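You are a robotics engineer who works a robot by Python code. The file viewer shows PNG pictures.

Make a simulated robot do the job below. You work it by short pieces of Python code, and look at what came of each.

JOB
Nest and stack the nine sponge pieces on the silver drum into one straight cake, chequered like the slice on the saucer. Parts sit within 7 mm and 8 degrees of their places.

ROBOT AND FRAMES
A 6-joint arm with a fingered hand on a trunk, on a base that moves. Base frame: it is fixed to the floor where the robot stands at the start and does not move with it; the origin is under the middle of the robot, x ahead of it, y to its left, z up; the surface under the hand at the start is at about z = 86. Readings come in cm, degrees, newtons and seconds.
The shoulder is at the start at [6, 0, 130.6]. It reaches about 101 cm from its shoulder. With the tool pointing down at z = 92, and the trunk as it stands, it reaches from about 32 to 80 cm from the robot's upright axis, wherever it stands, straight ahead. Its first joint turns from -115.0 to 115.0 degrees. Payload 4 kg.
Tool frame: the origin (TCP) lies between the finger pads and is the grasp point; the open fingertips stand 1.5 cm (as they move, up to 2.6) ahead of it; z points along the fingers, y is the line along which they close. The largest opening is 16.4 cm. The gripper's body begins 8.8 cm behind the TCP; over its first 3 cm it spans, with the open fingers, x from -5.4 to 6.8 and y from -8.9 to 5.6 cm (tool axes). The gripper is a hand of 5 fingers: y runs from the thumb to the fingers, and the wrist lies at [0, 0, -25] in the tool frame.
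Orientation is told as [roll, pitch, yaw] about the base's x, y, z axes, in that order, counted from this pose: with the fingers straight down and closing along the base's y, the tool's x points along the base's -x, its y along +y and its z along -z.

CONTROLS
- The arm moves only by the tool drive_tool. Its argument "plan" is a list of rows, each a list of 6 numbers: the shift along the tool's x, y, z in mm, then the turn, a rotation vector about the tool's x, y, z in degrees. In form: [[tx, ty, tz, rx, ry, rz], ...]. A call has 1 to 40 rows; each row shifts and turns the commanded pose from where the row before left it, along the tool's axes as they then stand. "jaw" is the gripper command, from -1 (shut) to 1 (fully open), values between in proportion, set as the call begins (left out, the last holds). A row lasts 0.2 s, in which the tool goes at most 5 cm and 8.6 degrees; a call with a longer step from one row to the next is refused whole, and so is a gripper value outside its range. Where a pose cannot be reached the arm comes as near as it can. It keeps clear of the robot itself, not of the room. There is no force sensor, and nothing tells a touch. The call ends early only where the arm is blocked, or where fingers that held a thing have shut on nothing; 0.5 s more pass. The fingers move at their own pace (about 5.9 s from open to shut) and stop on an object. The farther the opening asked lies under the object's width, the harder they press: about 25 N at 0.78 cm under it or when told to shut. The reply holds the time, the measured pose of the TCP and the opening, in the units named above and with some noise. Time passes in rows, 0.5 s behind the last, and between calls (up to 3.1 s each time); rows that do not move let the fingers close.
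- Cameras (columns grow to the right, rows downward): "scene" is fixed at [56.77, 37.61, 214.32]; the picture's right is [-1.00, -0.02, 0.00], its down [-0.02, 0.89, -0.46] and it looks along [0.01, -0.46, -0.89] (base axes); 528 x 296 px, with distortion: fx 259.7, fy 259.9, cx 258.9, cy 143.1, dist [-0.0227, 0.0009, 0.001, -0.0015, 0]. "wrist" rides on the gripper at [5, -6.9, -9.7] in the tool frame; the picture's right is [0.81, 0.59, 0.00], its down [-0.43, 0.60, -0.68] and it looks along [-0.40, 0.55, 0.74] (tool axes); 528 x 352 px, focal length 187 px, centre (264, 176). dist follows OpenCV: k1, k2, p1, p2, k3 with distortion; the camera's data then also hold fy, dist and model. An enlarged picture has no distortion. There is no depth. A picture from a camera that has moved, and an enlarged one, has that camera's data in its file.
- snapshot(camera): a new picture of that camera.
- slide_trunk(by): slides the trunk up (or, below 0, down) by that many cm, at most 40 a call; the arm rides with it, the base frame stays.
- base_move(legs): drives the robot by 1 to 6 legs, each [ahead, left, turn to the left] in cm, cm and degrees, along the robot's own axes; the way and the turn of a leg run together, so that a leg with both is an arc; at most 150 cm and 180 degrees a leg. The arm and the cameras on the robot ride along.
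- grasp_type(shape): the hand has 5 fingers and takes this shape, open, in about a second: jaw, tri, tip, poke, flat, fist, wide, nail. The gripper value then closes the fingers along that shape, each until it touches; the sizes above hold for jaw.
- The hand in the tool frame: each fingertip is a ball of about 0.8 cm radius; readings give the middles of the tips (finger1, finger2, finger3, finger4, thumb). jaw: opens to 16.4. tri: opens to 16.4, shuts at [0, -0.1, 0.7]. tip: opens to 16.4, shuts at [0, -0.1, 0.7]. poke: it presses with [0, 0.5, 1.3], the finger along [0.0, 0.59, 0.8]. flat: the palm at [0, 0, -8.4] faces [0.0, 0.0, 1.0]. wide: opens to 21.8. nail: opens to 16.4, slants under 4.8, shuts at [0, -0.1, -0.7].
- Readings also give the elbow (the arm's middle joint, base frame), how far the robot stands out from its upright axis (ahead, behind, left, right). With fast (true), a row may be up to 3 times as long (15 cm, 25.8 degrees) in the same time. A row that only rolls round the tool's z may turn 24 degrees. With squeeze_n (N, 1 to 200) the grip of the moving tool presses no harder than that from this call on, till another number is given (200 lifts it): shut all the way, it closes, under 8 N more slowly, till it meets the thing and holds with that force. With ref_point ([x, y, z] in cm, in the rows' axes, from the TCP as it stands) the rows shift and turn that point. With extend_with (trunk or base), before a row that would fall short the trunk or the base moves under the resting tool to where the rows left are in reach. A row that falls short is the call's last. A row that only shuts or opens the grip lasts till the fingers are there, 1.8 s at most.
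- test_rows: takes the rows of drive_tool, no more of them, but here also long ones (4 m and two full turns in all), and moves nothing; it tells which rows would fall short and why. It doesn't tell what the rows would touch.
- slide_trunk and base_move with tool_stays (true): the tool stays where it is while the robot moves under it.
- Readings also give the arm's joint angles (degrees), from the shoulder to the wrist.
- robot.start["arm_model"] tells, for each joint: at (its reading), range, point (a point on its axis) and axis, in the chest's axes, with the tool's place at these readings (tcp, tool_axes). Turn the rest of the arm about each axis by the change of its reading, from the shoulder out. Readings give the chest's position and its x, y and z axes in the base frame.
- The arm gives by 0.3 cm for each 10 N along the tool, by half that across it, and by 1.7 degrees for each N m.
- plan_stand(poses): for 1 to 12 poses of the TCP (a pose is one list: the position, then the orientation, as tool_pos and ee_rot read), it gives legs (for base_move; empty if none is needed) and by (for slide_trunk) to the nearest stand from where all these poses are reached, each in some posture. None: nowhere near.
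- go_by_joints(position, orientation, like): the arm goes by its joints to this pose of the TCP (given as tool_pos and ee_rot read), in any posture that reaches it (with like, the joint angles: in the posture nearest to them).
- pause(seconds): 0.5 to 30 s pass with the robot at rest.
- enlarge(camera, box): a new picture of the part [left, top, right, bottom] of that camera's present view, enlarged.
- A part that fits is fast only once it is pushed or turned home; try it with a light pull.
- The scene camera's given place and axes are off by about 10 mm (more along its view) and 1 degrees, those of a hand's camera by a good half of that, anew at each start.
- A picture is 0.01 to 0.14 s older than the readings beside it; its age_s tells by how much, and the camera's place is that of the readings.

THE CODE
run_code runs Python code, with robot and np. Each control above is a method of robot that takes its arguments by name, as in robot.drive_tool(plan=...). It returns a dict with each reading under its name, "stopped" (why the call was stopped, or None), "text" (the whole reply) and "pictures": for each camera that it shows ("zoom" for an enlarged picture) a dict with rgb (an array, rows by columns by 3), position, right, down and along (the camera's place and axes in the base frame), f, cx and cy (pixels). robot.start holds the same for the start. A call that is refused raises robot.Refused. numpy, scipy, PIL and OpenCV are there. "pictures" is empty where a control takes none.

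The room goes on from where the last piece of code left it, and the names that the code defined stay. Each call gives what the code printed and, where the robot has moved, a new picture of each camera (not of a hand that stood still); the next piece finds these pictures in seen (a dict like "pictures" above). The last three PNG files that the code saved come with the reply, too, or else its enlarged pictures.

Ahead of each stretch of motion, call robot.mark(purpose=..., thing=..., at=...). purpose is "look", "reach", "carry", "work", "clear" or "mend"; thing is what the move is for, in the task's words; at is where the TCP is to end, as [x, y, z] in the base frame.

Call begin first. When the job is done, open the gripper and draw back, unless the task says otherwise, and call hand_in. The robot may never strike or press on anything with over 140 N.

Request:
begin()

```text
The code runs in /workdir/runs/start0.
time_s: 0.0
tool_pos: [51.3, -8.21, 115.31]
ee_rot: [0.0, 0.0, 0.0]
finger_gap: 16.37
shape: jaw
fingertips: [[8.49, -2.75, 0.71], [5.29, 7.3, 0.71], [-5.28, 7.34, 0.7], [-8.48, -2.79, 0.75], [0.02, -9.0, 0.74]]
joint angles: [10.3, 14.6, 0.0, 116.0, 0.0, 49.3, -100.3]
elbow: [18.3, -2.3, 163.66]
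trunk travel left (down, up): [-83.4, 15.6]
robot x, y, heading: [0.24, -0.26, -0.0]
stands out: [61.0, 30.8, 30.8, 30.8]
chest position: [0.2, 0.08, 130.49]
chest axes: [[1.0, 0.0, -0.0012], [0.0, 1.0, -0.0006], [0.0012, 0.0006, 1.0]]
at 0 s; pictures: scene, wrist
```

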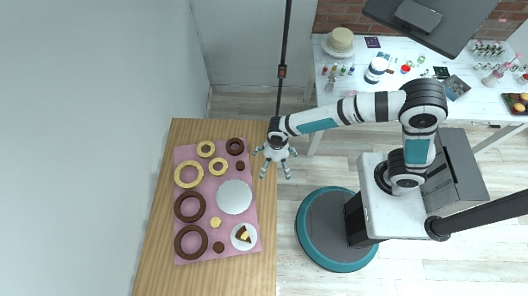

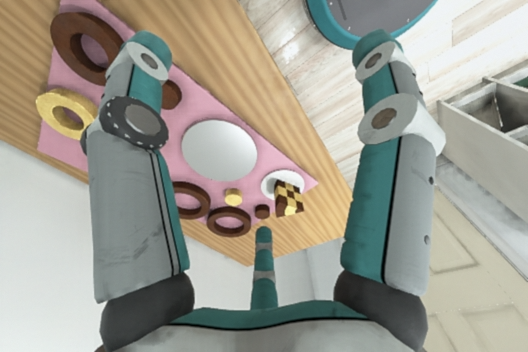

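```python
import os, json
from PIL import Image
print(os.getcwd())
s=robot.start
print({k:v for k,v in s.items() if k not in ('pictures','text')})
for k,p in s['pictures'].items():
    print(k,{a:b for a,b in p.items() if a!='rgb'})
z1=robot.enlarge(camera='scene',box=[160,125,280,275])
z2=robot.enlarge(camera='wrist',box=[245,160,325,230])
z3=robot.enlarge(camera='scene',box=[215,210,275,260])
for z in (z1,z2,z3):
    p=z['pictures']['zoom'];print({a:b for a,b in p.items() if a!='rgb'},p['rgb'].shape)
```

```text
/workdir/runs/start0
{'stopped': None, 'time_s': 0.0, 'tool_pos': [51.3, -8.21, 115.31], 'ee_rot': [0.0, 0.0, 0.0], 'finger_gap': 16.37, 'shape': 'jaw', 'fingertips': [[8.49, -2.75, 0.71], [5.29, 7.3, 0.71], [-5.28, 7.34, 0.7], [-8.48, -2.79, 0.75], [0.02, -9.0, 0.74]], 'joint angles': [10.3, 14.6, 0.0, 116.0, 0.0, 49.3, -100.3], 'elbow': [18.3, -2.3, 163.66], 'trunk travel left (down, up)': [-83.4, 15.6], 'robot x, y, heading': [0.24, -0.26, -0.0], 'stands out': [61.0, 30.8, 30.8, 30.8], 'chest position': [0.2, 0.08, 130.49], 'chest axes': [[1.0, 0.0, -0.0012], [0.0, 1.0, -0.0006], [0.0012, 0.0006, 1.0]], 'arm_model': {'at': [10.28, 14.63, 0.0, 116.02, -0.01, 49.35, -100.27], 'range': [[-112.0, 112.0], [-18.0, 155.0], [0.0, 0.0], [2.0, 147.0], [-164.0, 164.0], [-81.0, 81.0], [-172.0, 172.0]], 'point': [[5.86, -0.07, -9.96], [5.85, -0.08, 0.04], [8.46, -0.56, 10.28], [18.29, -2.36, 33.2], [30.45, -4.56, 27.74], [50.99, -8.27, 9.85], [50.99, -8.26, 2.85]], 'axis': [[0.0012, 0.0006, -1.0], [0.1784, 0.984, 0.0008], [0.0, 0.0, 0.0], [0.1784, 0.984, 0.0008], [0.7472, -0.135, -0.6507], [0.1783, 0.984, 0.0007], [0.0011, 0.0005, -1.0]], 'slides': [False, False, False, False, False, False, False], 'tcp': [51.01, -8.26, -15.15], 'tool_axes': [[-1.0, 0.0, -0.0011], [0.0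, 1.0, 0.0005], [0.0011, 0.0005, -1.0]]}}
scene {'position': array([ 56.77,  37.61, 214.32]), 'right': array([-0.9997, -0.0236,  0.    ]), 'down': array([-0.0209,  0.8857, -0.4638]), 'along': array([ 0.0109, -0.4637, -0.8859]), 'f': 259.7, 'cx': 258.9, 'cy': 143.1, 'fy': 259.9, 'dist': array([-0.0227,  0.0009,  0.001 , -0.0015,  0.    ]), 'model': 'radial', 'age_s': 0.044}
wrist {'position': array([ 46.24, -15.01, 124.86]), 'right': array([-8.096e-01,  5.870e-01,  5.000e-04]), 'down': array([0.4324, 0.5958, 0.6769]), 'along': array([ 0.397 ,  0.5482, -0.7362]), 'f': 187.0, 'cx': 264.0, 'cy': 176.0, 'age_s': 0.043}
{'position': array([ 56.77,  37.61, 214.32]), 'right': array([-0.9997, -0.0236,  0.    ]), 'down': array([-0.0209,  0.8857, -0.4638]), 'along': array([ 0.0109, -0.4637, -0.8859]), 'f': 510.4, 'cx': 340.7, 'cy': 35.6, 'age_s': 0.044} (296, 528, 3)
{'position': array([ 46.24, -15.01, 124.86]), 'right': array([-8.096e-01,  5.870e-01,  5.000e-04]), 'down': array([0.4324, 0.5958, 0.6769]), 'along': array([ 0.397 ,  0.5482, -0.7362]), 'f': 940.2, 'cx': 158.4, 'cy': 80.5, 'age_s': 0.043} (352, 528, 3)
{'position': array([ 56.77,  37.61, 214.32]), 'right': array([-0.9997, -0.0236,  0.    ]), 'down': array([-0.0209,  0.8857, -0.4638]), 'along': array([ 0.0109, -0.4637, -0.8859]), 'f': 1529.3, 'cx': 345.6, 'cy': -394.0, 'age_s': 0.044} (296, 528, 3)
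at 0 s; pictures: 002_zoom.png, 003_zoom.png, 004_zoom.png
```

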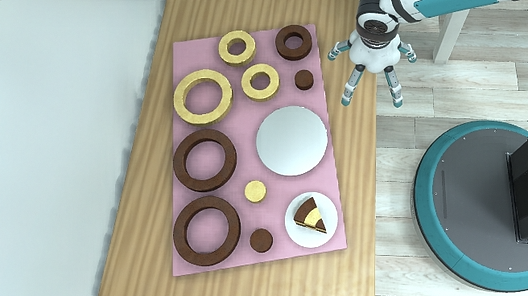

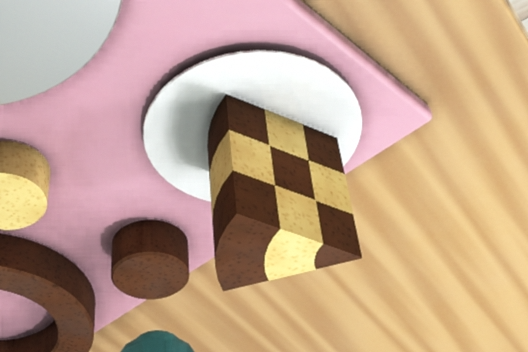

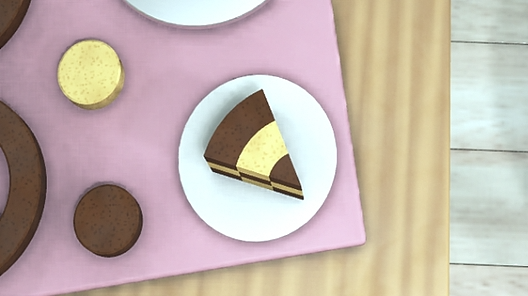

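```python
import cv2, pickle
def zoom(cam,box):
    return robot.enlarge(camera=cam,box=box)['pictures']['zoom']
def mosaic(cam,box,scale=6):
    # builds undistorted picture out of enlarged tiles
    W,H=(528,296) if cam=='scene' else (528,352)
    tw,th=W/scale,H/scale
    l,t,r,b=box
    nx=int(np.ceil((r-l)/(tw*0.9))); ny=int(np.ceil((b-t)/(th*0.9)))
    xs=np.linspace(l,max(l,r-tw),nx); ys=np.linspace(t,max(t,b-th),ny)
    tiles=[zoom(cam,[float(x),float(y),float(x+tw),float(y+th)]) for y in ys for x in xs]
    f0,cx0,cy0=(259.7,258.9,143.1) if cam=='scene' else (187.,264.,176.)
    F=f0*scale; CX=(cx0-l)*scale; CY=(cy0-t)*scale
    w,h=int((r-l)*scale),int((b-t)*scale)
    acc=np.zeros((h,w,3));wt=np.zeros((h,w))
    for p in tiles:
        k=F/p['f']
        M=np.array([[k,0,CX-k*p['cx']],[0,k,CY-k*p['cy']]])
        m=np.zeros(p['rgb'].shape[:2],np.float32);m[2:-2,2:-2]=1
        m2=cv2.warpAffine(m,M,(w,h))
        acc+=cv2.warpAffine(p['rgb'].astype(np.float32),M,(w,h))*m2[...,None];wt+=m2
    rgb=(acc/np.maximum(wt,1e-6)[...,None]).astype(np.uint8)
    o={k:np.mean([p[k] for p in tiles],0) for k in ('position','right','down','along')}
    o.update(rgb=rgb,f=F,cx=CX,cy=CY)
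    return o
S0=mosaic('scene',[165,130,275,275])
Image.fromarray(S0['rgb']).save('S0.png')
W0=mosaic('wrist',[25,0,335,250],4)
Image.fromarray(W0['rgb']).save('W0.png')
print({a:b for a,b in S0.items() if a!='rgb'})
print({a:b for a,b in W0.items() if a!='rgb'})
```

```text
{'position': array([ 56.77,  37.61, 214.32]), 'right': array([-0.9997, -0.0236,  0.    ]), 'down': array([-0.0209,  0.8857, -0.4638]), 'along': array([ 0.0109, -0.4637, -0.8859]), 'f': 1558.1999999999998, 'cx': 563.3999999999999, 'cy': 78.59999999999997}
{'position': array([ 46.24, -15.01, 124.86]), 'right': array([-8.096e-01,  5.870e-01,  5.000e-04]), 'down': array([0.4324, 0.5958, 0.6769]), 'along': array([ 0.397 ,  0.5482, -0.7362]), 'f': 748.0, 'cx': 956.0, 'cy': 704.0}
at 0 s; pictures: S0.png, W0.png
```

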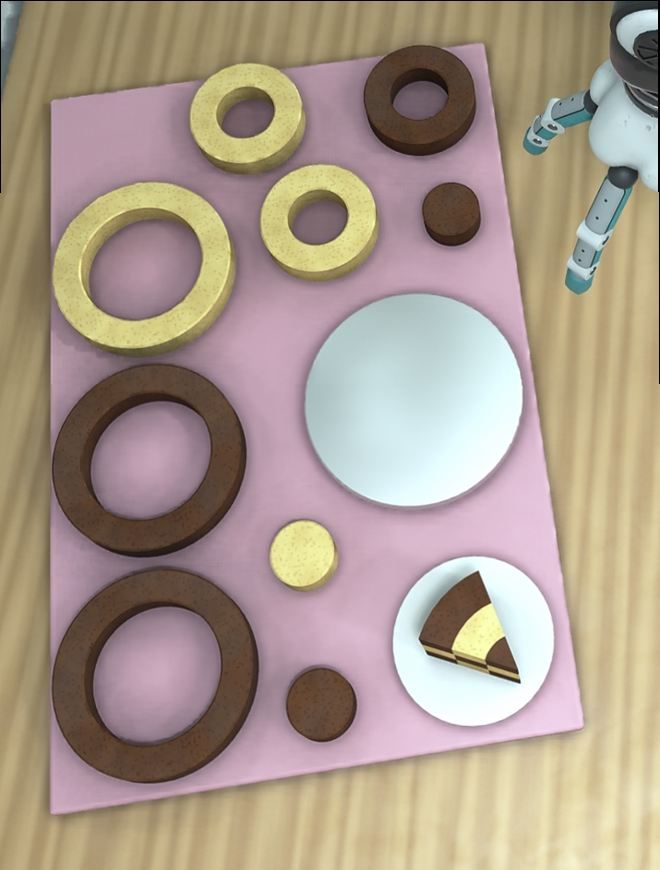

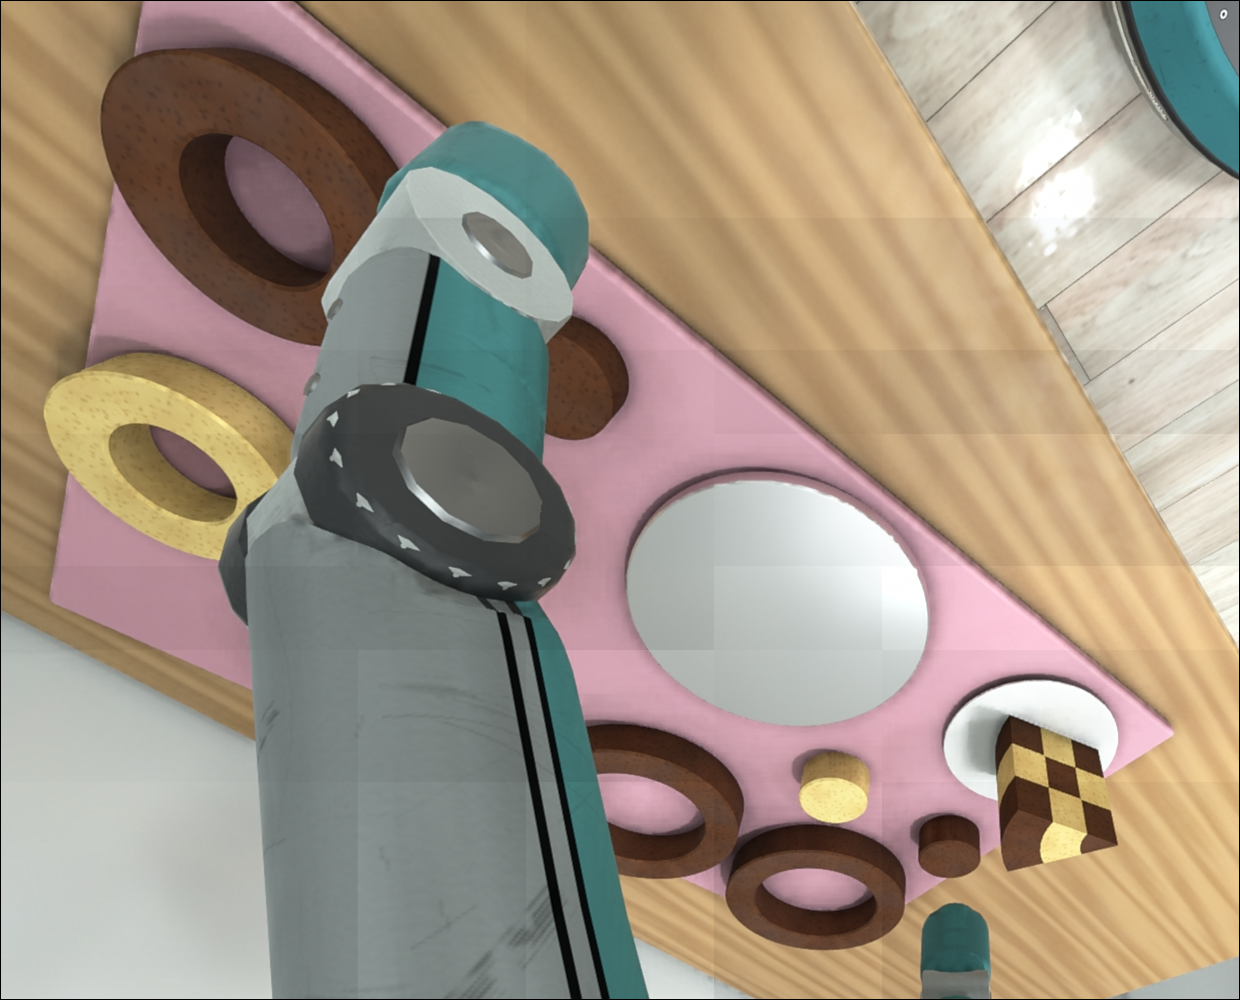

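```python
from scipy.spatial.transform import Rotation as Rot
from scipy.optimize import least_squares
from scipy import ndimage as ndi
np.set_printoptions(precision=2,suppress=True,linewidth=160)
def ray(c,uv):
    d=c['right']*(uv[0]-c['cx'])/c['f']+c['down']*(uv[1]-c['cy'])/c['f']+c['along']
    return d/np.linalg.norm(d)
def hit(c,uv,z):
    d=ray(c,uv);return c['position']+d*(z-c['position'][2])/d[2]
def proj(c,P):
    P=np.asarray(P,float)-c['position']
    z=P@c['along']
    return np.stack([c['cx']+c['f']*(P@c['right'])/z,c['cy']+c['f']*(P@c['down'])/z],-1)
def tri(obs):
    A=np.zeros((3,3));b=np.zeros(3)
    for c,uv in obs:
        d=ray(c,uv);M=np.eye(3)-np.outer(d,d);A+=M;b+=M@c['position']
    P=np.linalg.solve(A,b)
    return P,[round(float(np.linalg.norm(np.cross(P-c['position'],ray(c,uv)))),2) for c,uv in obs]
for n,a,b in [('mat corner near left',(583,728),(1173,733)),('mat far right',(52,100),(50,598)),('slice tip',(520,682),(1117,845)),('slice o1',(419,639),(1008,870)),('slice o2',(481,571),(1029,817)),('ydisc',(302,552),(834,800)),('ddisc',(320,705),(949,859)),('drum',(414,398),(780,615)),('mid dark',(420,93),(262,215)),('mid y',(246,112),(178,475))]:
    print(n,tri([(S0,a),(W0,b)]))
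for n,l,r in [('L1',(53,680),(251,670)),('L1in',(85,680),(221,670)),('L2',(53,460),(240,450)),('LY',(54,270),(230,258)),('MY1',(190,115),(303,110)),('MY2',(261,220),(377,215)),('MY2in',(288,218),(348,216)),('MD',(364,95),(476,92)),('D1',(423,208),(481,208)),('DY',(270,553),(335,551)),('D2',(287,705),(355,705)),('drum',(305,402),(522,396))]:
    a,b=hit(S0,l,90),hit(S0,r,90);print(n,(a+b)/2,np.linalg.norm(a-b))
```

```text
mat corner near left (array([55.85, 26.21, 85.47]), [0.33, 0.33])
mat far right (array([105.01, -25.79,  87.51]), [0.3, 0.3])
slice tip (array([60.73, 23.97, 94.82]), [0.55, 0.55])
slice o1 (array([67.89, 21.32, 95.4 ]), [0.3, 0.3])
slice o2 (array([63.48, 16.63, 96.07]), [0.18, 0.18])
ydisc (array([78.03, 14.17, 89.18]), [0.33, 0.33])
ddisc (array([75.66, 25.27, 88.93]), [0.38, 0.38])
drum (array([70.5 ,  0.94, 87.11]), [0.56, 0.56])
mid dark (array([ 71.17, -25.83,  90.58]), [0.39, 0.39])
mid y (array([ 86.52, -23.65,  90.29]), [0.33, 0.33])
L1 [87.96 23.76 90.  ] 14.785381509662974
L1in [87.88 23.76 90.  ] 10.141780954976
L2 [90.81  7.28 90.  ] 14.87245190059326
LY [93.58 -8.88 90.  ] 14.824773622116531
MY1 [ 86.43 -23.39  90.  ] 10.02745324067117
MY2 [ 79.   -13.48  90.  ] 9.958048299217166
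MY2in [ 79.09 -13.52  90.  ] 5.153187862381134
MD [ 71.11 -25.65  90.  ] 10.02795687529273
D1 [ 67.61 -14.63  90.  ] 5.005748061153118
DY [77.59 14.53 90.  ] 5.041003392097657
D2 [75.09 25.56 90.  ] 5.059194421391246
drum [69.78  2.22 90.  ] 17.628200211366664
at 0 s; pictures: none, as the robot has not moved
```

```python
Z1=z1['pictures']['zoom']
for uv in [(376,130),(375,200),(374,290)]: print(hit(Z1,uv,86))
for uv in [(852,0),(1040,308),(1240,645)]: print(hit(W0,uv,86))
for i in range(3):
    r=robot.snapshot(camera='wrist');print(r['text'],r.keys(),r['pictures']['wrist']['position'])
poses=[[94,-9,89,0,0,0],[94,-9,104,0,0,0],[88.5,23.5,89,0,0,0],[88.5,23.5,100,0,0,0],[70.5,1,89,0,0,0],[68,-15,89,0,0,0]]
print(robot.plan_stand(poses=poses)['text'])
W0f=mosaic('wrist',[0,0,528,352],2)
Image.fromarray(W0f['rgb']).save('W0f.png')
S0f=mosaic('scene',[130,60,470,296],3)
Image.fromarray(S0f['rgb']).save('S0f.png')
```

```text
[48.57 -2.21 86.  ]
[48.96 15.3  86.  ]
[49.33 34.88 86.  ]
[ 49.14 -17.67  86.  ]
[48.98 -4.4  86.  ]
[48.97 20.63 86.  ]
taken dict_keys(['stopped', 'text', 'taken', 'pictures']) [ 46.24 -15.01 124.86]
taken dict_keys(['stopped', 'text', 'taken', 'pictures']) [ 46.24 -15.01 124.86]
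taken dict_keys(['stopped', 'text', 'taken', 'pictures']) [ 46.24 -15.01 124.86]
legs: [[22.5, 7.5, 0.0]]
by: -10.0
at 0 s; pictures: scene, wrist, W0f.png, S0f.png
```

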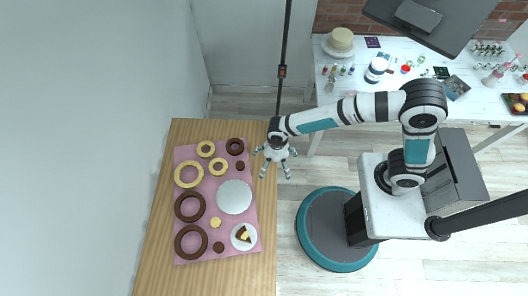

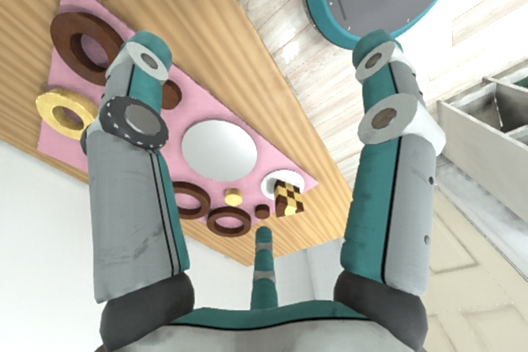

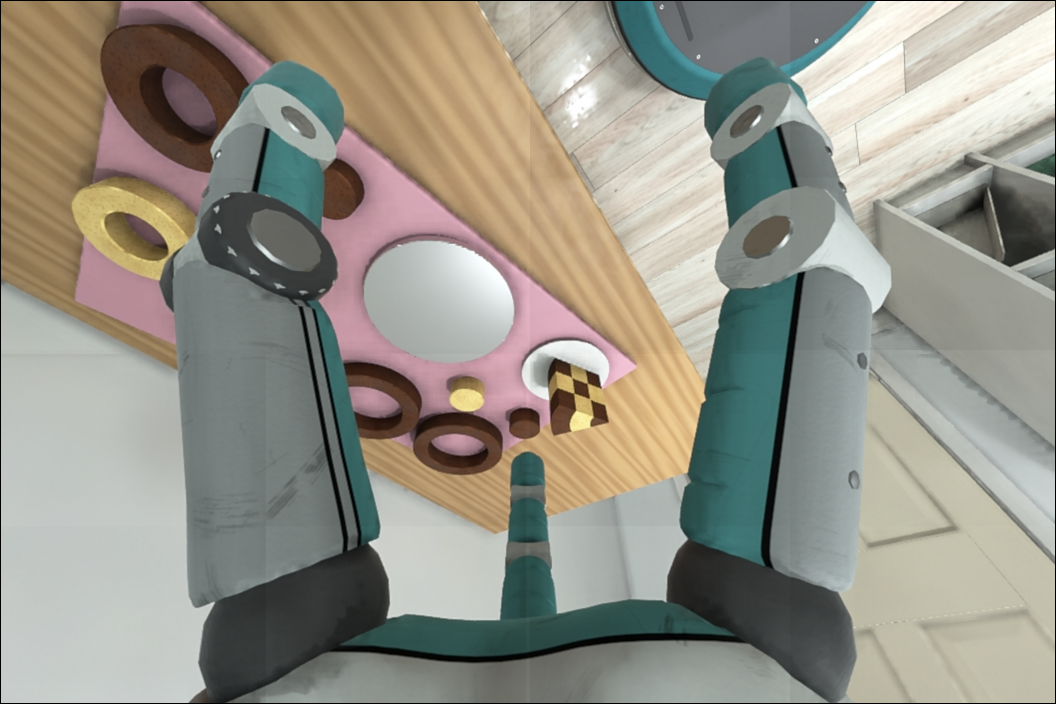

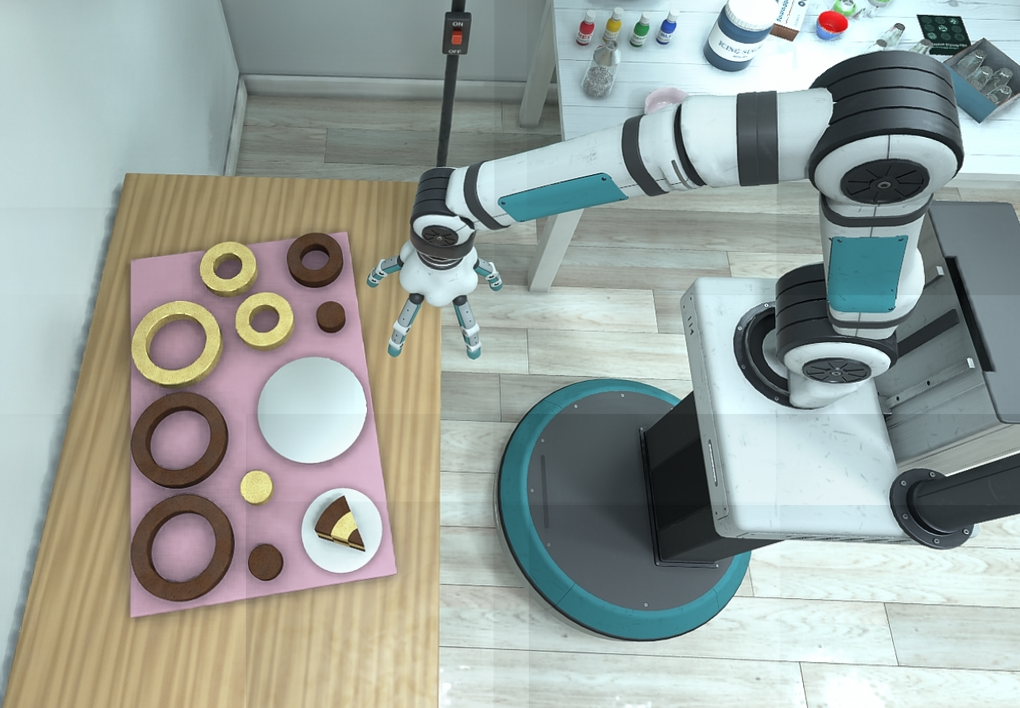

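```python
LOG=[]
def keep(r):
    global last
    last=r;LOG.append({k:v for k,v in r.items() if k!='pictures'})
    print('t',r.get('time_s'),'stop',r['stopped'],'pos',r.get('tool_pos'),'rot',r.get('ee_rot'),'gap',r.get('finger_gap'))
    return r
W0['read']={k:v for k,v in robot.start.items() if k!='pictures'}
robot.mark(purpose='reach',thing='dark sponge disc (bottom layer)',at=[68,-15,89.5])
r=keep(robot.base_move(legs=[[19,0,0]]))
print(r['text'])
W1=mosaic('wrist',[0,0,400,300],3);W1['read']=LOG[-1]
Image.fromarray(W1['rgb']).save('W1.png')
```

```text
t 2.2 stop None pos [70.13, -8.08, 115.29] rot [-0.1, 0.1, 0.0] gap 16.37
time_s: 2.2
tool_pos: [70.13, -8.08, 115.29]
ee_rot: [-0.1, 0.1, 0.0]
finger_gap: 16.37
shape: jaw
fingertips: [[8.49, -2.75, 0.71], [5.29, 7.3, 0.71], [-5.28, 7.34, 0.7], [-8.48, -2.79, 0.75], [0.02, -9.0, 0.74]]
joint angles: [10.2, 14.7, 0.0, 115.9, -0.1, 49.5, -100.2]
elbow: [37.35, -2.12, 163.76]
trunk travel left (down, up): [-83.4, 15.6]
robot x, y, heading: [18.51, -0.14, -0.0]
stands out: [61.0, 32.2, 30.8, 30.8]
chest position: [18.88, 0.15, 130.48]
chest axes: [[1.0, 0.0, -0.0016], [0.0, 1.0, -0.0006], [0.0016, 0.0006, 1.0]]
at 2 s; pictures: scene, wrist, W1.png
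```

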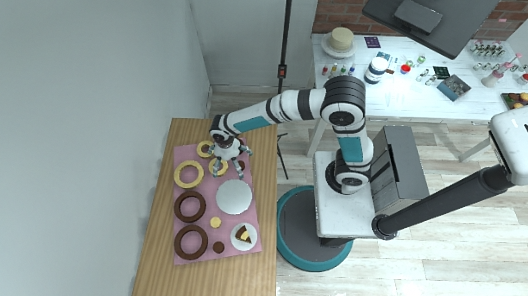

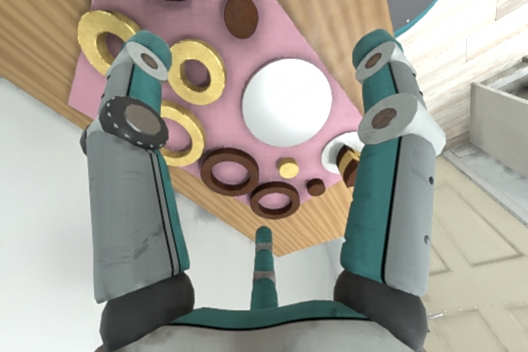

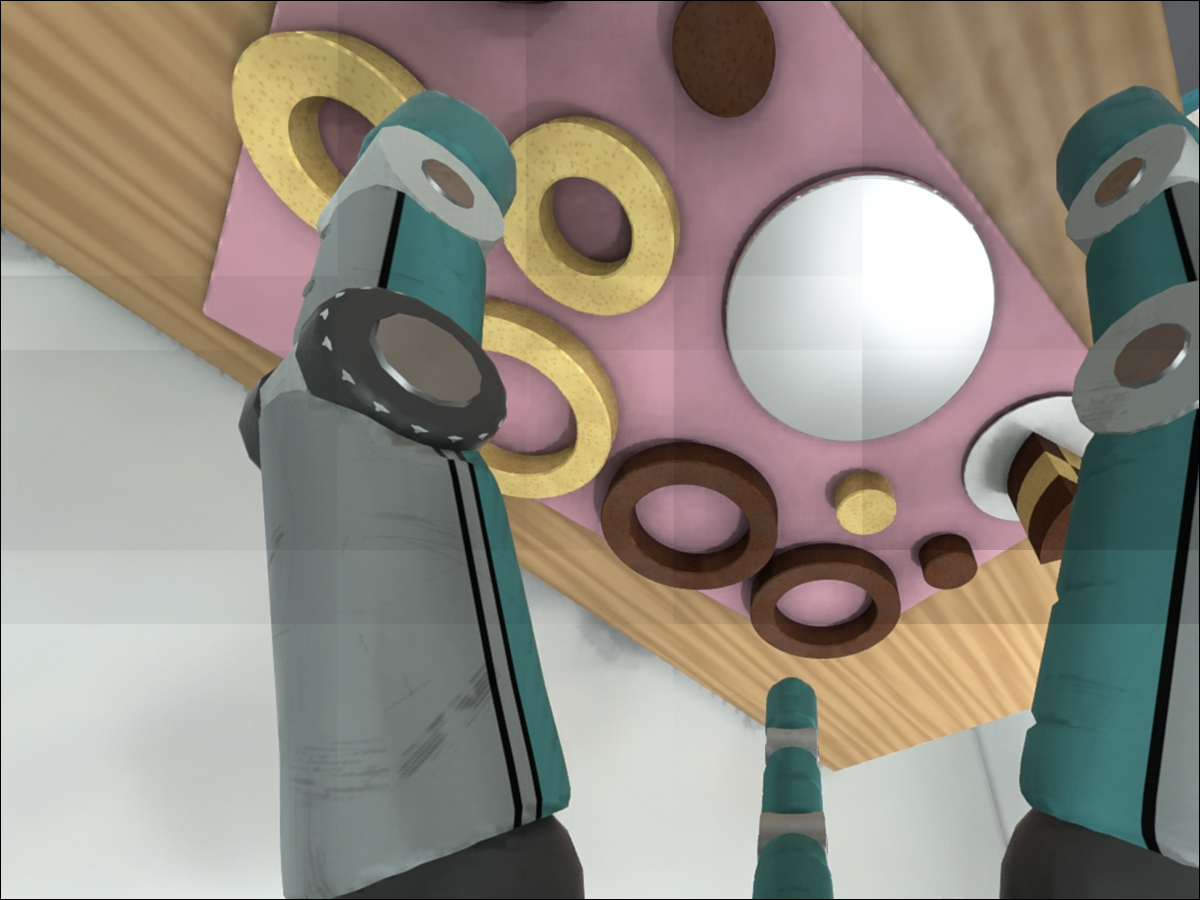

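```python
def mosaic(cam,box,scale=6):
    W,H=(528,296) if cam=='scene' else (528,352)
    tw,th=W/scale,H/scale
    l,t,r,b=box
    nx=max(1,int(np.ceil((r-l-tw)/(tw*0.75)))+1); ny=max(1,int(np.ceil((b-t-th)/(th*0.75)))+1)
    xs=np.linspace(l,max(l,r-tw),nx); ys=np.linspace(t,max(t,b-th),ny)
    tiles=[zoom(cam,[float(x),float(y),float(min(W,x+tw)),float(min(H,y+th))]) for y in ys for x in xs]
    f0,cx0,cy0=(259.7,258.9,143.1) if cam=='scene' else (187.,264.,176.)
    F=f0*scale; CX=(cx0-l)*scale; CY=(cy0-t)*scale
    w,h=int((r-l)*scale),int((b-t)*scale)
    acc=np.zeros((h,w,3));wt=np.zeros((h,w))
    for p in tiles:
        k=F/p['f']
        M=np.array([[k,0,CX-k*p['cx']],[0,k,CY-k*p['cy']]])
        hh,ww=p['rgb'].shape[:2]
        m=np.outer(np.clip(np.minimum(np.arange(hh),np.arange(hh)[::-1])-1,0,80),np.clip(np.minimum(np.arange(ww),np.arange(ww)[::-1])-1,0,120)).astype(np.float32)
        m2=cv2.warpAffine(m,M,(w,h))
        acc+=cv2.warpAffine(p['rgb'].astype(np.float32),M,(w,h))*m2[...,None];wt+=m2
    rgb=(acc/np.maximum(wt,1e-6)[...,None]).astype(np.uint8)
    o={k:np.mean([p[k] for p in tiles],0) for k in ('position','right','down','along')}
    o.update(rgb=rgb,f=F,cx=CX,cy=CY,cam=cam,read=LOG[-1])
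    return o
W1=mosaic('wrist',[0,0,400,300],3)
W0['cam']='wrist';S0['cam']='scene'
# ---- model
KIND={'D1':1,'DY':1,'D2':1,'MY1':2,'MY2':2,'MD':2,'L1':3,'L2':3,'LY':3}
P=dict(zm=86.3,h=3.0,R1=2.5,r2=2.6,R2=5.0,r3=5.15,R3=7.5,Rd=9.0,zd=87.4)
for n,xy in dict(L1=(88.4,23.4),L2=(91.2,6.8),LY=(94,-9.2),MY1=(86.6,-23.7),MY2=(79.3,-13.8),MD=(71.3,-26),D1=(67.9,-15),DY=(78,14.1),D2=(75.6,25.2),drum=(70.5,1)).items():
    P[n+'x'],P[n+'y']=xy
PRI={}
for c,st,sr in (('wrist',0.6,0.6),('scene',1.3,1.0)):
    for i in range(6):
        P[c+str(i)]=0.;PRI[c+str(i)]=(0,st if i<3 else sr)
VIEWS={}
def addview(name,v,state):
    v['name']=name;v['state']=dict(state);VIEWS[name]=v
    if v['cam']=='wrist':
        for i in range(6):
            P[name+'_'+str(i)]=0.;PRI[name+'_'+str(i)]=(0,0.04 if i<3 else 0.06)
def camof(v,P):
    R=np.stack([v['right'],v['down'],v['along']],1);u,_,vt=np.linalg.svd(R);R=u@vt
    e=np.array([P[v['cam']+str(i)]+P.get(v.get('name','')+'_'+str(i),0) for i in range(6)])
    pos=v['position']+R@e[:3];R=R@Rot.from_rotvec(np.radians(e[3:])).as_matrix()
    return dict(position=pos,right=R[:,0],down=R[:,1],along=R[:,2],f=v['f'],cx=v['cx']-.5,cy=v['cy']-.5)
# state: piece -> (key, layer) ; layer -1 on the mat, 0..2 on the drum, 'free' = own z and tilt
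STATE={n:(n,-1) for n in KIND}
def solids(state,P):
    o={'drum':(np.array([P['drumx'],P['drumy'],P['zm']]),np.eye(3),P['zd']-P['zm'],0,P['Rd'])}
    for n,(key,l) in state.items():
        k=KIND[n];M=np.eye(3)
        if l=='free':
            z=P[key+'z'];M=Rot.from_rotvec(np.radians([P[key+'a'],P[key+'b'],0])).as_matrix()
        else: z=P['zm'] if l<0 else P['zd']+l*P['h']
        o[n]=(np.array([P[key+'x'],P[key+'y'],z]),M,P['h'],P.get('r%d'%k,0),P['R%d'%k])
    return o
def circ(s,top,inner,ang,dr=0,dz=0):
    c,M,h,r,R=s;rr=(r-dr if inner else R+dr)
    return c+np.stack([rr*np.cos(ang),rr*np.sin(ang),np.full_like(ang,(h if top else 0)+dz)],-1)@M.T
def blocked(sol,pts,cam):
    d=cam-pts;d/=np.linalg.norm(d,axis=1)[:,None]
    t=np.concatenate([np.linspace(0.03,1,20),np.linspace(1.1,25,140)])
    Q=pts[:,None]+d[:,None]*t[None,:,None];b=np.zeros(len(pts),bool)
    for c,M,h,r,R in sol.values():
        q=(Q-c)@M;rr=np.hypot(q[...,0],q[...,1])
        b|=((rr<R)&(rr>=r)&(q[...,2]>0)&(q[...,2]<h)).any(1)
    return b
def iscol(n,c):
    r,g,b=c[...,0]+1e-3,c[...,1]+1e-3,c[...,2]+1e-3
    if n=='drum': return (g/r>0.93)&(g>110)&(g/r<1.25)
    if 'Y' in n: return (b/g<0.78)&(g/r>0.76)&(g/r<1.08)&(r>70)
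    return (g/r<0.78)&(b/g<1.0)&(r<150)&(b/r<0.68)
def edges(v,rng=4,N=120,only=None):
    c=camof(v,P);sol=solids(v['state'],P);sc=v['f']/(187 if v['cam']=='wrist' else 259.7)
    img=cv2.GaussianBlur(v['rgb'].astype(np.float32),(0,0),0.8);H,W=img.shape[:2]
    ang=np.linspace(0,2*np.pi,N,endpoint=False)+0.013;out=[]
    for n,s in sol.items():
        if only and n not in only: continue
        for top in (1,0):
            for inner in ((0,1) if s[3]>0 else (0,)):
                if n=='drum' and not top: continue
                X=circ(s,top,inner,ang);rad=circ(s,top,inner,ang,1)-X
                vd=c['position']-X;vd/=np.linalg.norm(vd,axis=1)[:,None]
                face=(rad*vd).sum(1)
                ok=(face<-0.03) if top else (face>0.06)
                ok&=((X-c['position'])@c['along'])>2
                ok&=~blocked(sol,circ(s,top,inner,ang,0.04,0.02),c['position'])
                uv=proj(c,X);T=proj(c,circ(s,top,inner,ang+1e-3))-uv;T/=np.linalg.norm(T,axis=1)[:,None]
                nn=np.stack([T[:,1],-T[:,0]],1)
                nn*=np.sign(((proj(c,circ(s,top,inner,ang,0.01))-uv)*nn).sum(1))[:,None]
                m=rng+6
                ok&=(uv[:,0]>m)&(uv[:,0]<W-m)&(uv[:,1]>m)&(uv[:,1]<H-m)
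                idx=np.where(ok)[0]
                if not len(idx): continue
                t=np.arange(-rng-4,rng+4.01,0.25)
                Q=uv[idx,None]+nn[idx,None]*t[None,:,None]
                pr=cv2.remap(img,Q[...,0].astype(np.float32),Q[...,1].astype(np.float32),cv2.INTER_CUBIC)
                g=np.linalg.norm(ndi.gaussian_filter1d(pr,2,axis=1,order=1),axis=2)*4
                ic=iscol(n,pr)
                good=np.roll(ic,12,1)&~np.roll(ic,-12,1);good[:,:16]=0;good[:,-16:]=0
                good&=(g>=np.roll(g,1,1))&(g>=np.roll(g,-1,1))
                gg=g*good;j=gg.argmax(1);k=np.arange(len(idx));ke=gg[k,j]>6
                if ke.sum()<2: continue
                out.append((n,top,inner,ang[idx][ke],Q[k,j][ke],nn[idx][ke]))
    v['E']=out
    return sum(len(e[3]) for e in out)
def vres(v,P):
    c=camof(v,P);sol=solids(v['state'],P)
    return [((proj(c,circ(sol[n],top,inner,a))-q)*nn).sum(1)+P.get('bias'+('W' if n=='drum' else 'Y' if 'Y' in n else 'D'),0) for n,top,inner,a,q,nn in v['E']]
for b in 'WYD': P['bias'+b]=0.;PRI['bias'+b]=(0,0.5)
def solve(names,keys=None,sig=1.2):
    keys=list(P) if keys is None else keys
    def f(x):
        Q=dict(P);Q.update(zip(keys,x))
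        r=np.concatenate([np.concatenate(vres(VIEWS[n],Q)) for n in names])/sig
        r=np.sign(r)*np.sqrt(np.log1p(r*r))
        return np.concatenate([r,[(Q[k]-PRI[k][0])/PRI[k][1] if k in PRI else (Q[k]-P[k])/5 for k in keys]])
    o=least_squares(f,[P[k] for k in keys],x_scale='jac',max_nfev=25)
    P.update(zip(keys,map(float,o.x)))
    return dict(zip(keys,np.sqrt(np.diag(np.linalg.inv(o.jac.T@o.jac)))))
def draw(v,fn,pts=True):
    c=camof(v,P);sol=solids(v['state'],P);im=v['rgb'].copy();ang=np.linspace(0,2*np.pi,240)
    for n,s in sol.items():
        for top in (1,0):
            for inner in ((0,1) if s[3]>0 else (0,)):
                X=circ(s,top,inner,ang);ok=~blocked(sol,circ(s,top,inner,ang,0.04,0.02),c['position'])&(((X-c['position'])@c['along'])>2)
                for u in proj(c,X)[ok]: cv2.circle(im,(int(round(u[0])),int(round(u[1]))),0,(0,255,0),-1)
    if pts:
        for e in v.get('E',[]):
            for u in e[4]: cv2.circle(im,(int(round(u[0])),int(round(u[1]))),1,(0,0,255),-1)
    Image.fromarray(im).save(fn)
def show(sd,keys=None): print('; '.join('%s %.3f(%.3f)'%(k,P[k],sd[k]) for k in (keys or sd) if '_' not in k))
addview('S0',S0,STATE);addview('W0',W0,STATE);addview('W1',W1,STATE)
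import time;t0=time.time()
for rng,sig in ((22,8),(10,3),(4,1.2)):
    print([edges(v,rng) for v in VIEWS.values()]);sd=solve(list(VIEWS),sig=sig)
show(sd);print(time.time()-t0)
for n,v in VIEWS.items():
    print(n,np.median(np.abs(np.concatenate(vres(v,P)))));draw(v,n+'.png')
```

```text
[1638, 826, 1174]
[1647, 1021, 1214]
[1644, 1017, 1203]
zm 86.966(0.567); h 2.524(0.015); R1 2.478(0.010); r2 2.597(0.011); R2 4.981(0.017); r3 5.102(0.020); R3 7.502(0.026); Rd 8.942(0.042); zd 87.941(0.566); L1x 88.257(0.537); L1y 22.602(0.535); L2x 91.215(0.532); L2y 6.338(0.529); LYx 94.155(0.532); LYy -9.911(0.529); MY1x 87.129(0.529); MY1y -24.427(0.528); MY2x 79.631(0.523); MY2y -14.530(0.522); MDx 71.773(0.522); MDy -26.712(0.523); D1x 68.239(0.519); D1y -15.643(0.518); DYx 77.970(0.526); DYy 13.644(0.525); D2x 75.524(0.531); D2y 24.432(0.531); drumx 70.399(0.520); drumy 0.517(0.519); wrist0 0.046(0.516); wrist1 0.195(0.529); wrist2 -0.035(0.529); wrist3 0.324(0.057); wrist4 0.117(0.131); wrist5 0.721(0.141); scene0 0.109(0.557); scene1 -0.120(0.551); scene2 0.899(0.611); scene3 0.269(0.087); scene4 -0.271(0.116); scene5 -0.185(0.164); biasW -0.285(0.401); biasY -0.164(0.083); biasD -0.067(0.088)
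3.4694862365722656
S0 0.16358663357917302
W0 0.19454333707488647
W1 0.168228898346505
at 2 s; pictures: S0.png, W0.png, W1.png
```

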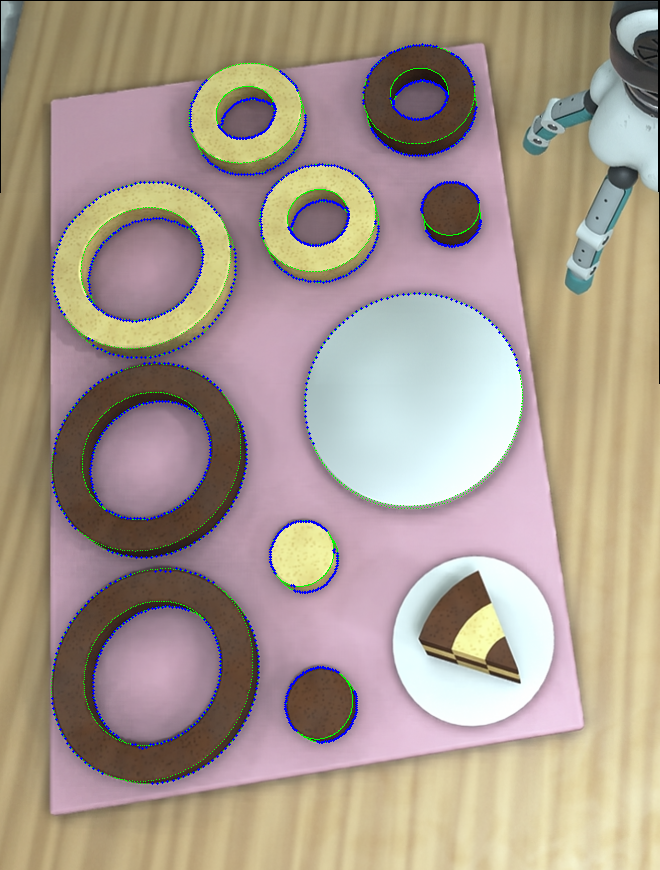

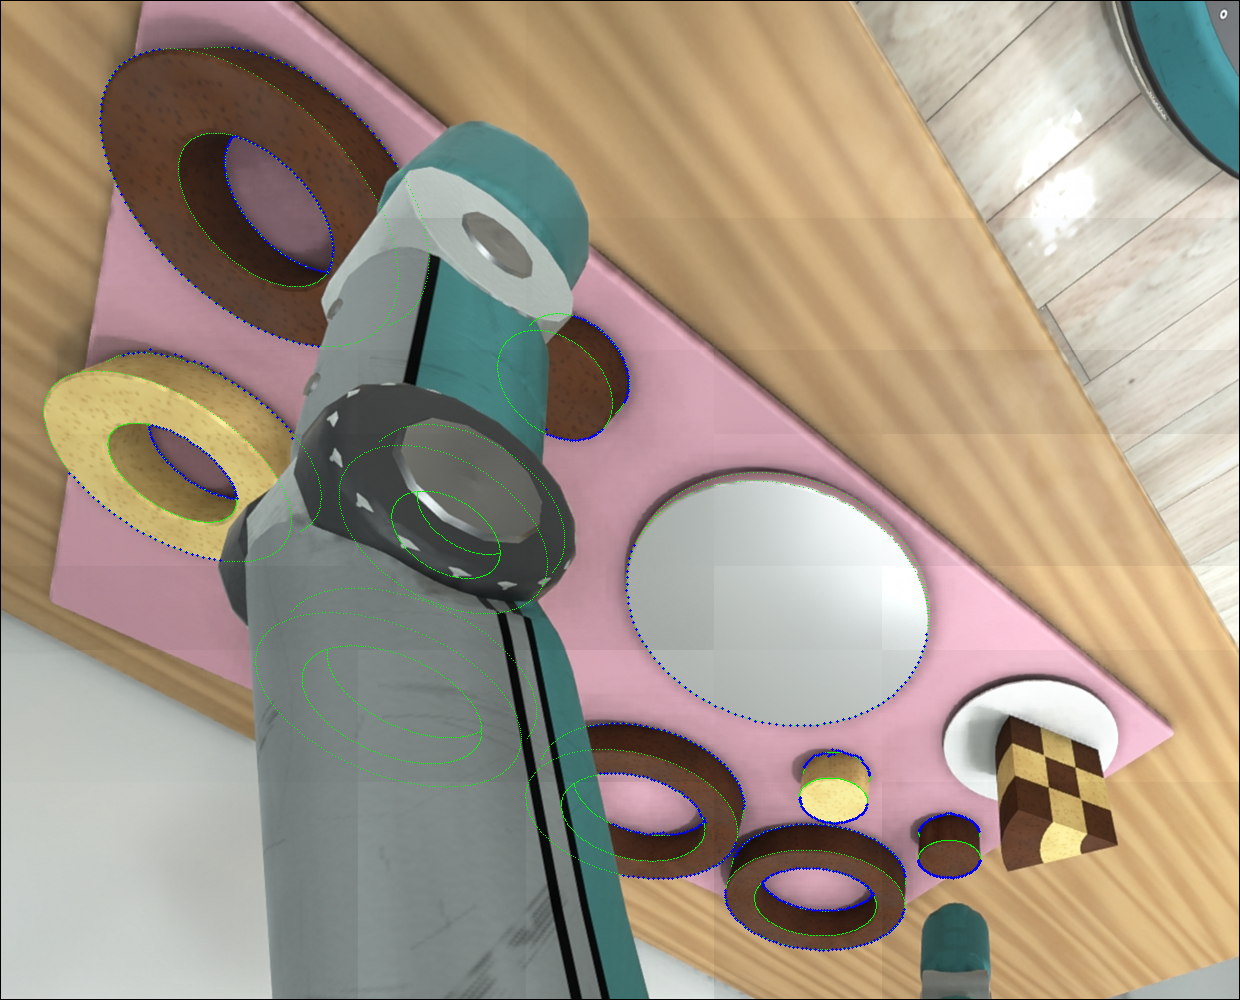

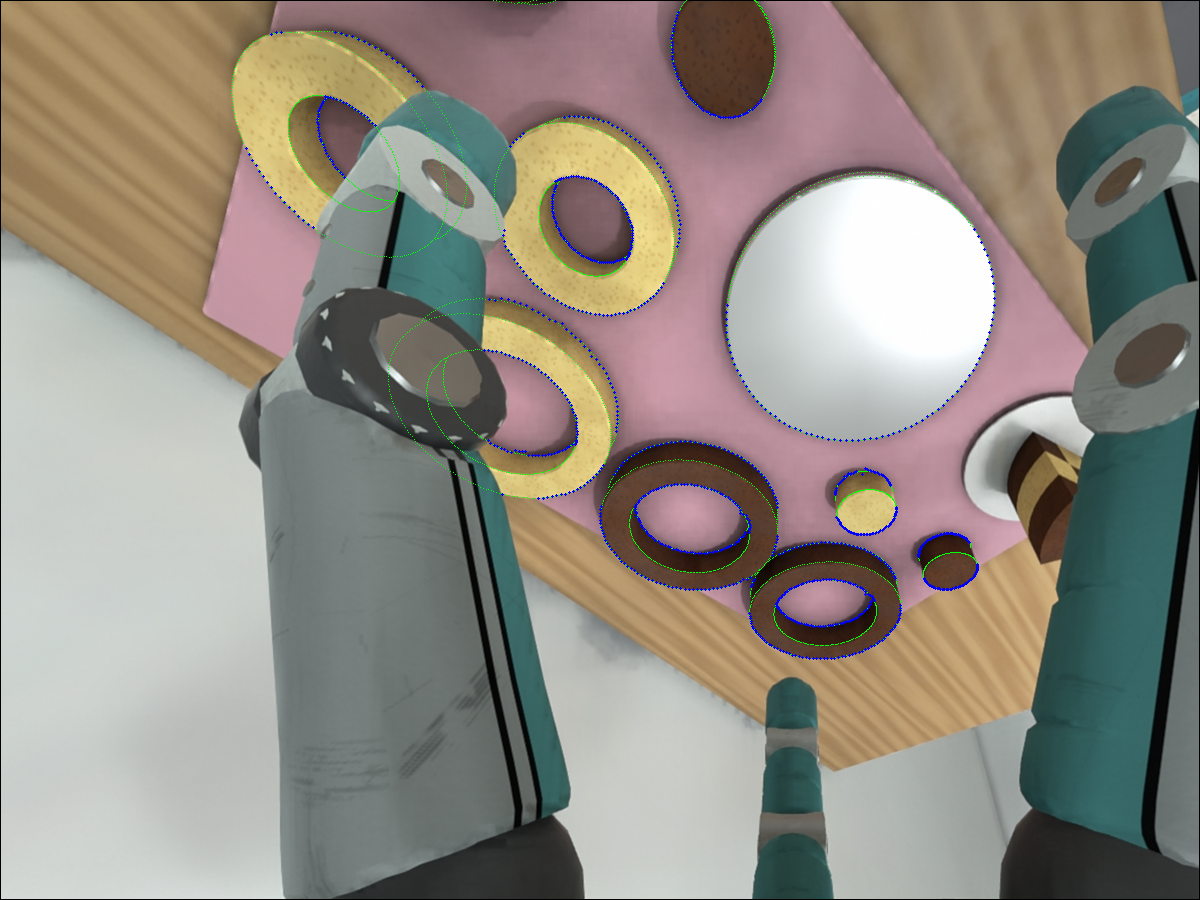

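```python
R0=np.diag([-1.,1,-1])
def Rtool(e): return Rot.from_euler('xyz',e,degrees=True).as_matrix()@R0
def tipsW(rd): return np.array(rd['tool_pos'])+np.array(rd['fingertips'])@Rtool(rd['ee_rot']).T
def ballpts(c,X,r=0.8,n=60):
    d=X-c['position'];L=np.linalg.norm(d);d/=L
    a=np.cross(d,[0.3,0.5,0.1]);a/=np.linalg.norm(a);b=np.cross(d,a);t=np.linspace(0,2*np.pi,n)
    return proj(c,X-d*r*r/L+r*np.sqrt(1-r*r/L/L)*(np.cos(t)[:,None]*a+np.sin(t)[:,None]*b))
def drawtips(v,fn,rd=None):
    c=camof(v,P);im=v['rgb'].copy()
    for X in tipsW(rd or v['read']):
        for u in ballpts(c,X): cv2.circle(im,(int(round(u[0])),int(round(u[1]))),0,(255,0,0),-1)
    if fn: Image.fromarray(im).save(fn)
    return im
drawtips(W1,'a.png')
S0f['cam']='scene'
im=drawtips(S0f,None,W0['read']);Image.fromarray(im[200:380,340:540]).resize((1000,900),Image.BICUBIC).save('b.png')
S1=mosaic('scene',[195,125,283,185]);drawtips(S1,'c.png')
for v in (W0,W1):
    Rt=Rtool(v['read']['ee_rot']);print(Rt.T@(v['position']-v['read']['tool_pos']),Rt.T@(camof(v,P)['position']-v['read']['tool_pos']))
```

```text
[ 5.06 -6.8  -9.55] [ 5.03 -6.68 -9.74]
[ 5.07 -6.97 -9.61] [ 5.03 -6.84 -9.74]
at 2 s; pictures: a.png, b.png, c.png
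```

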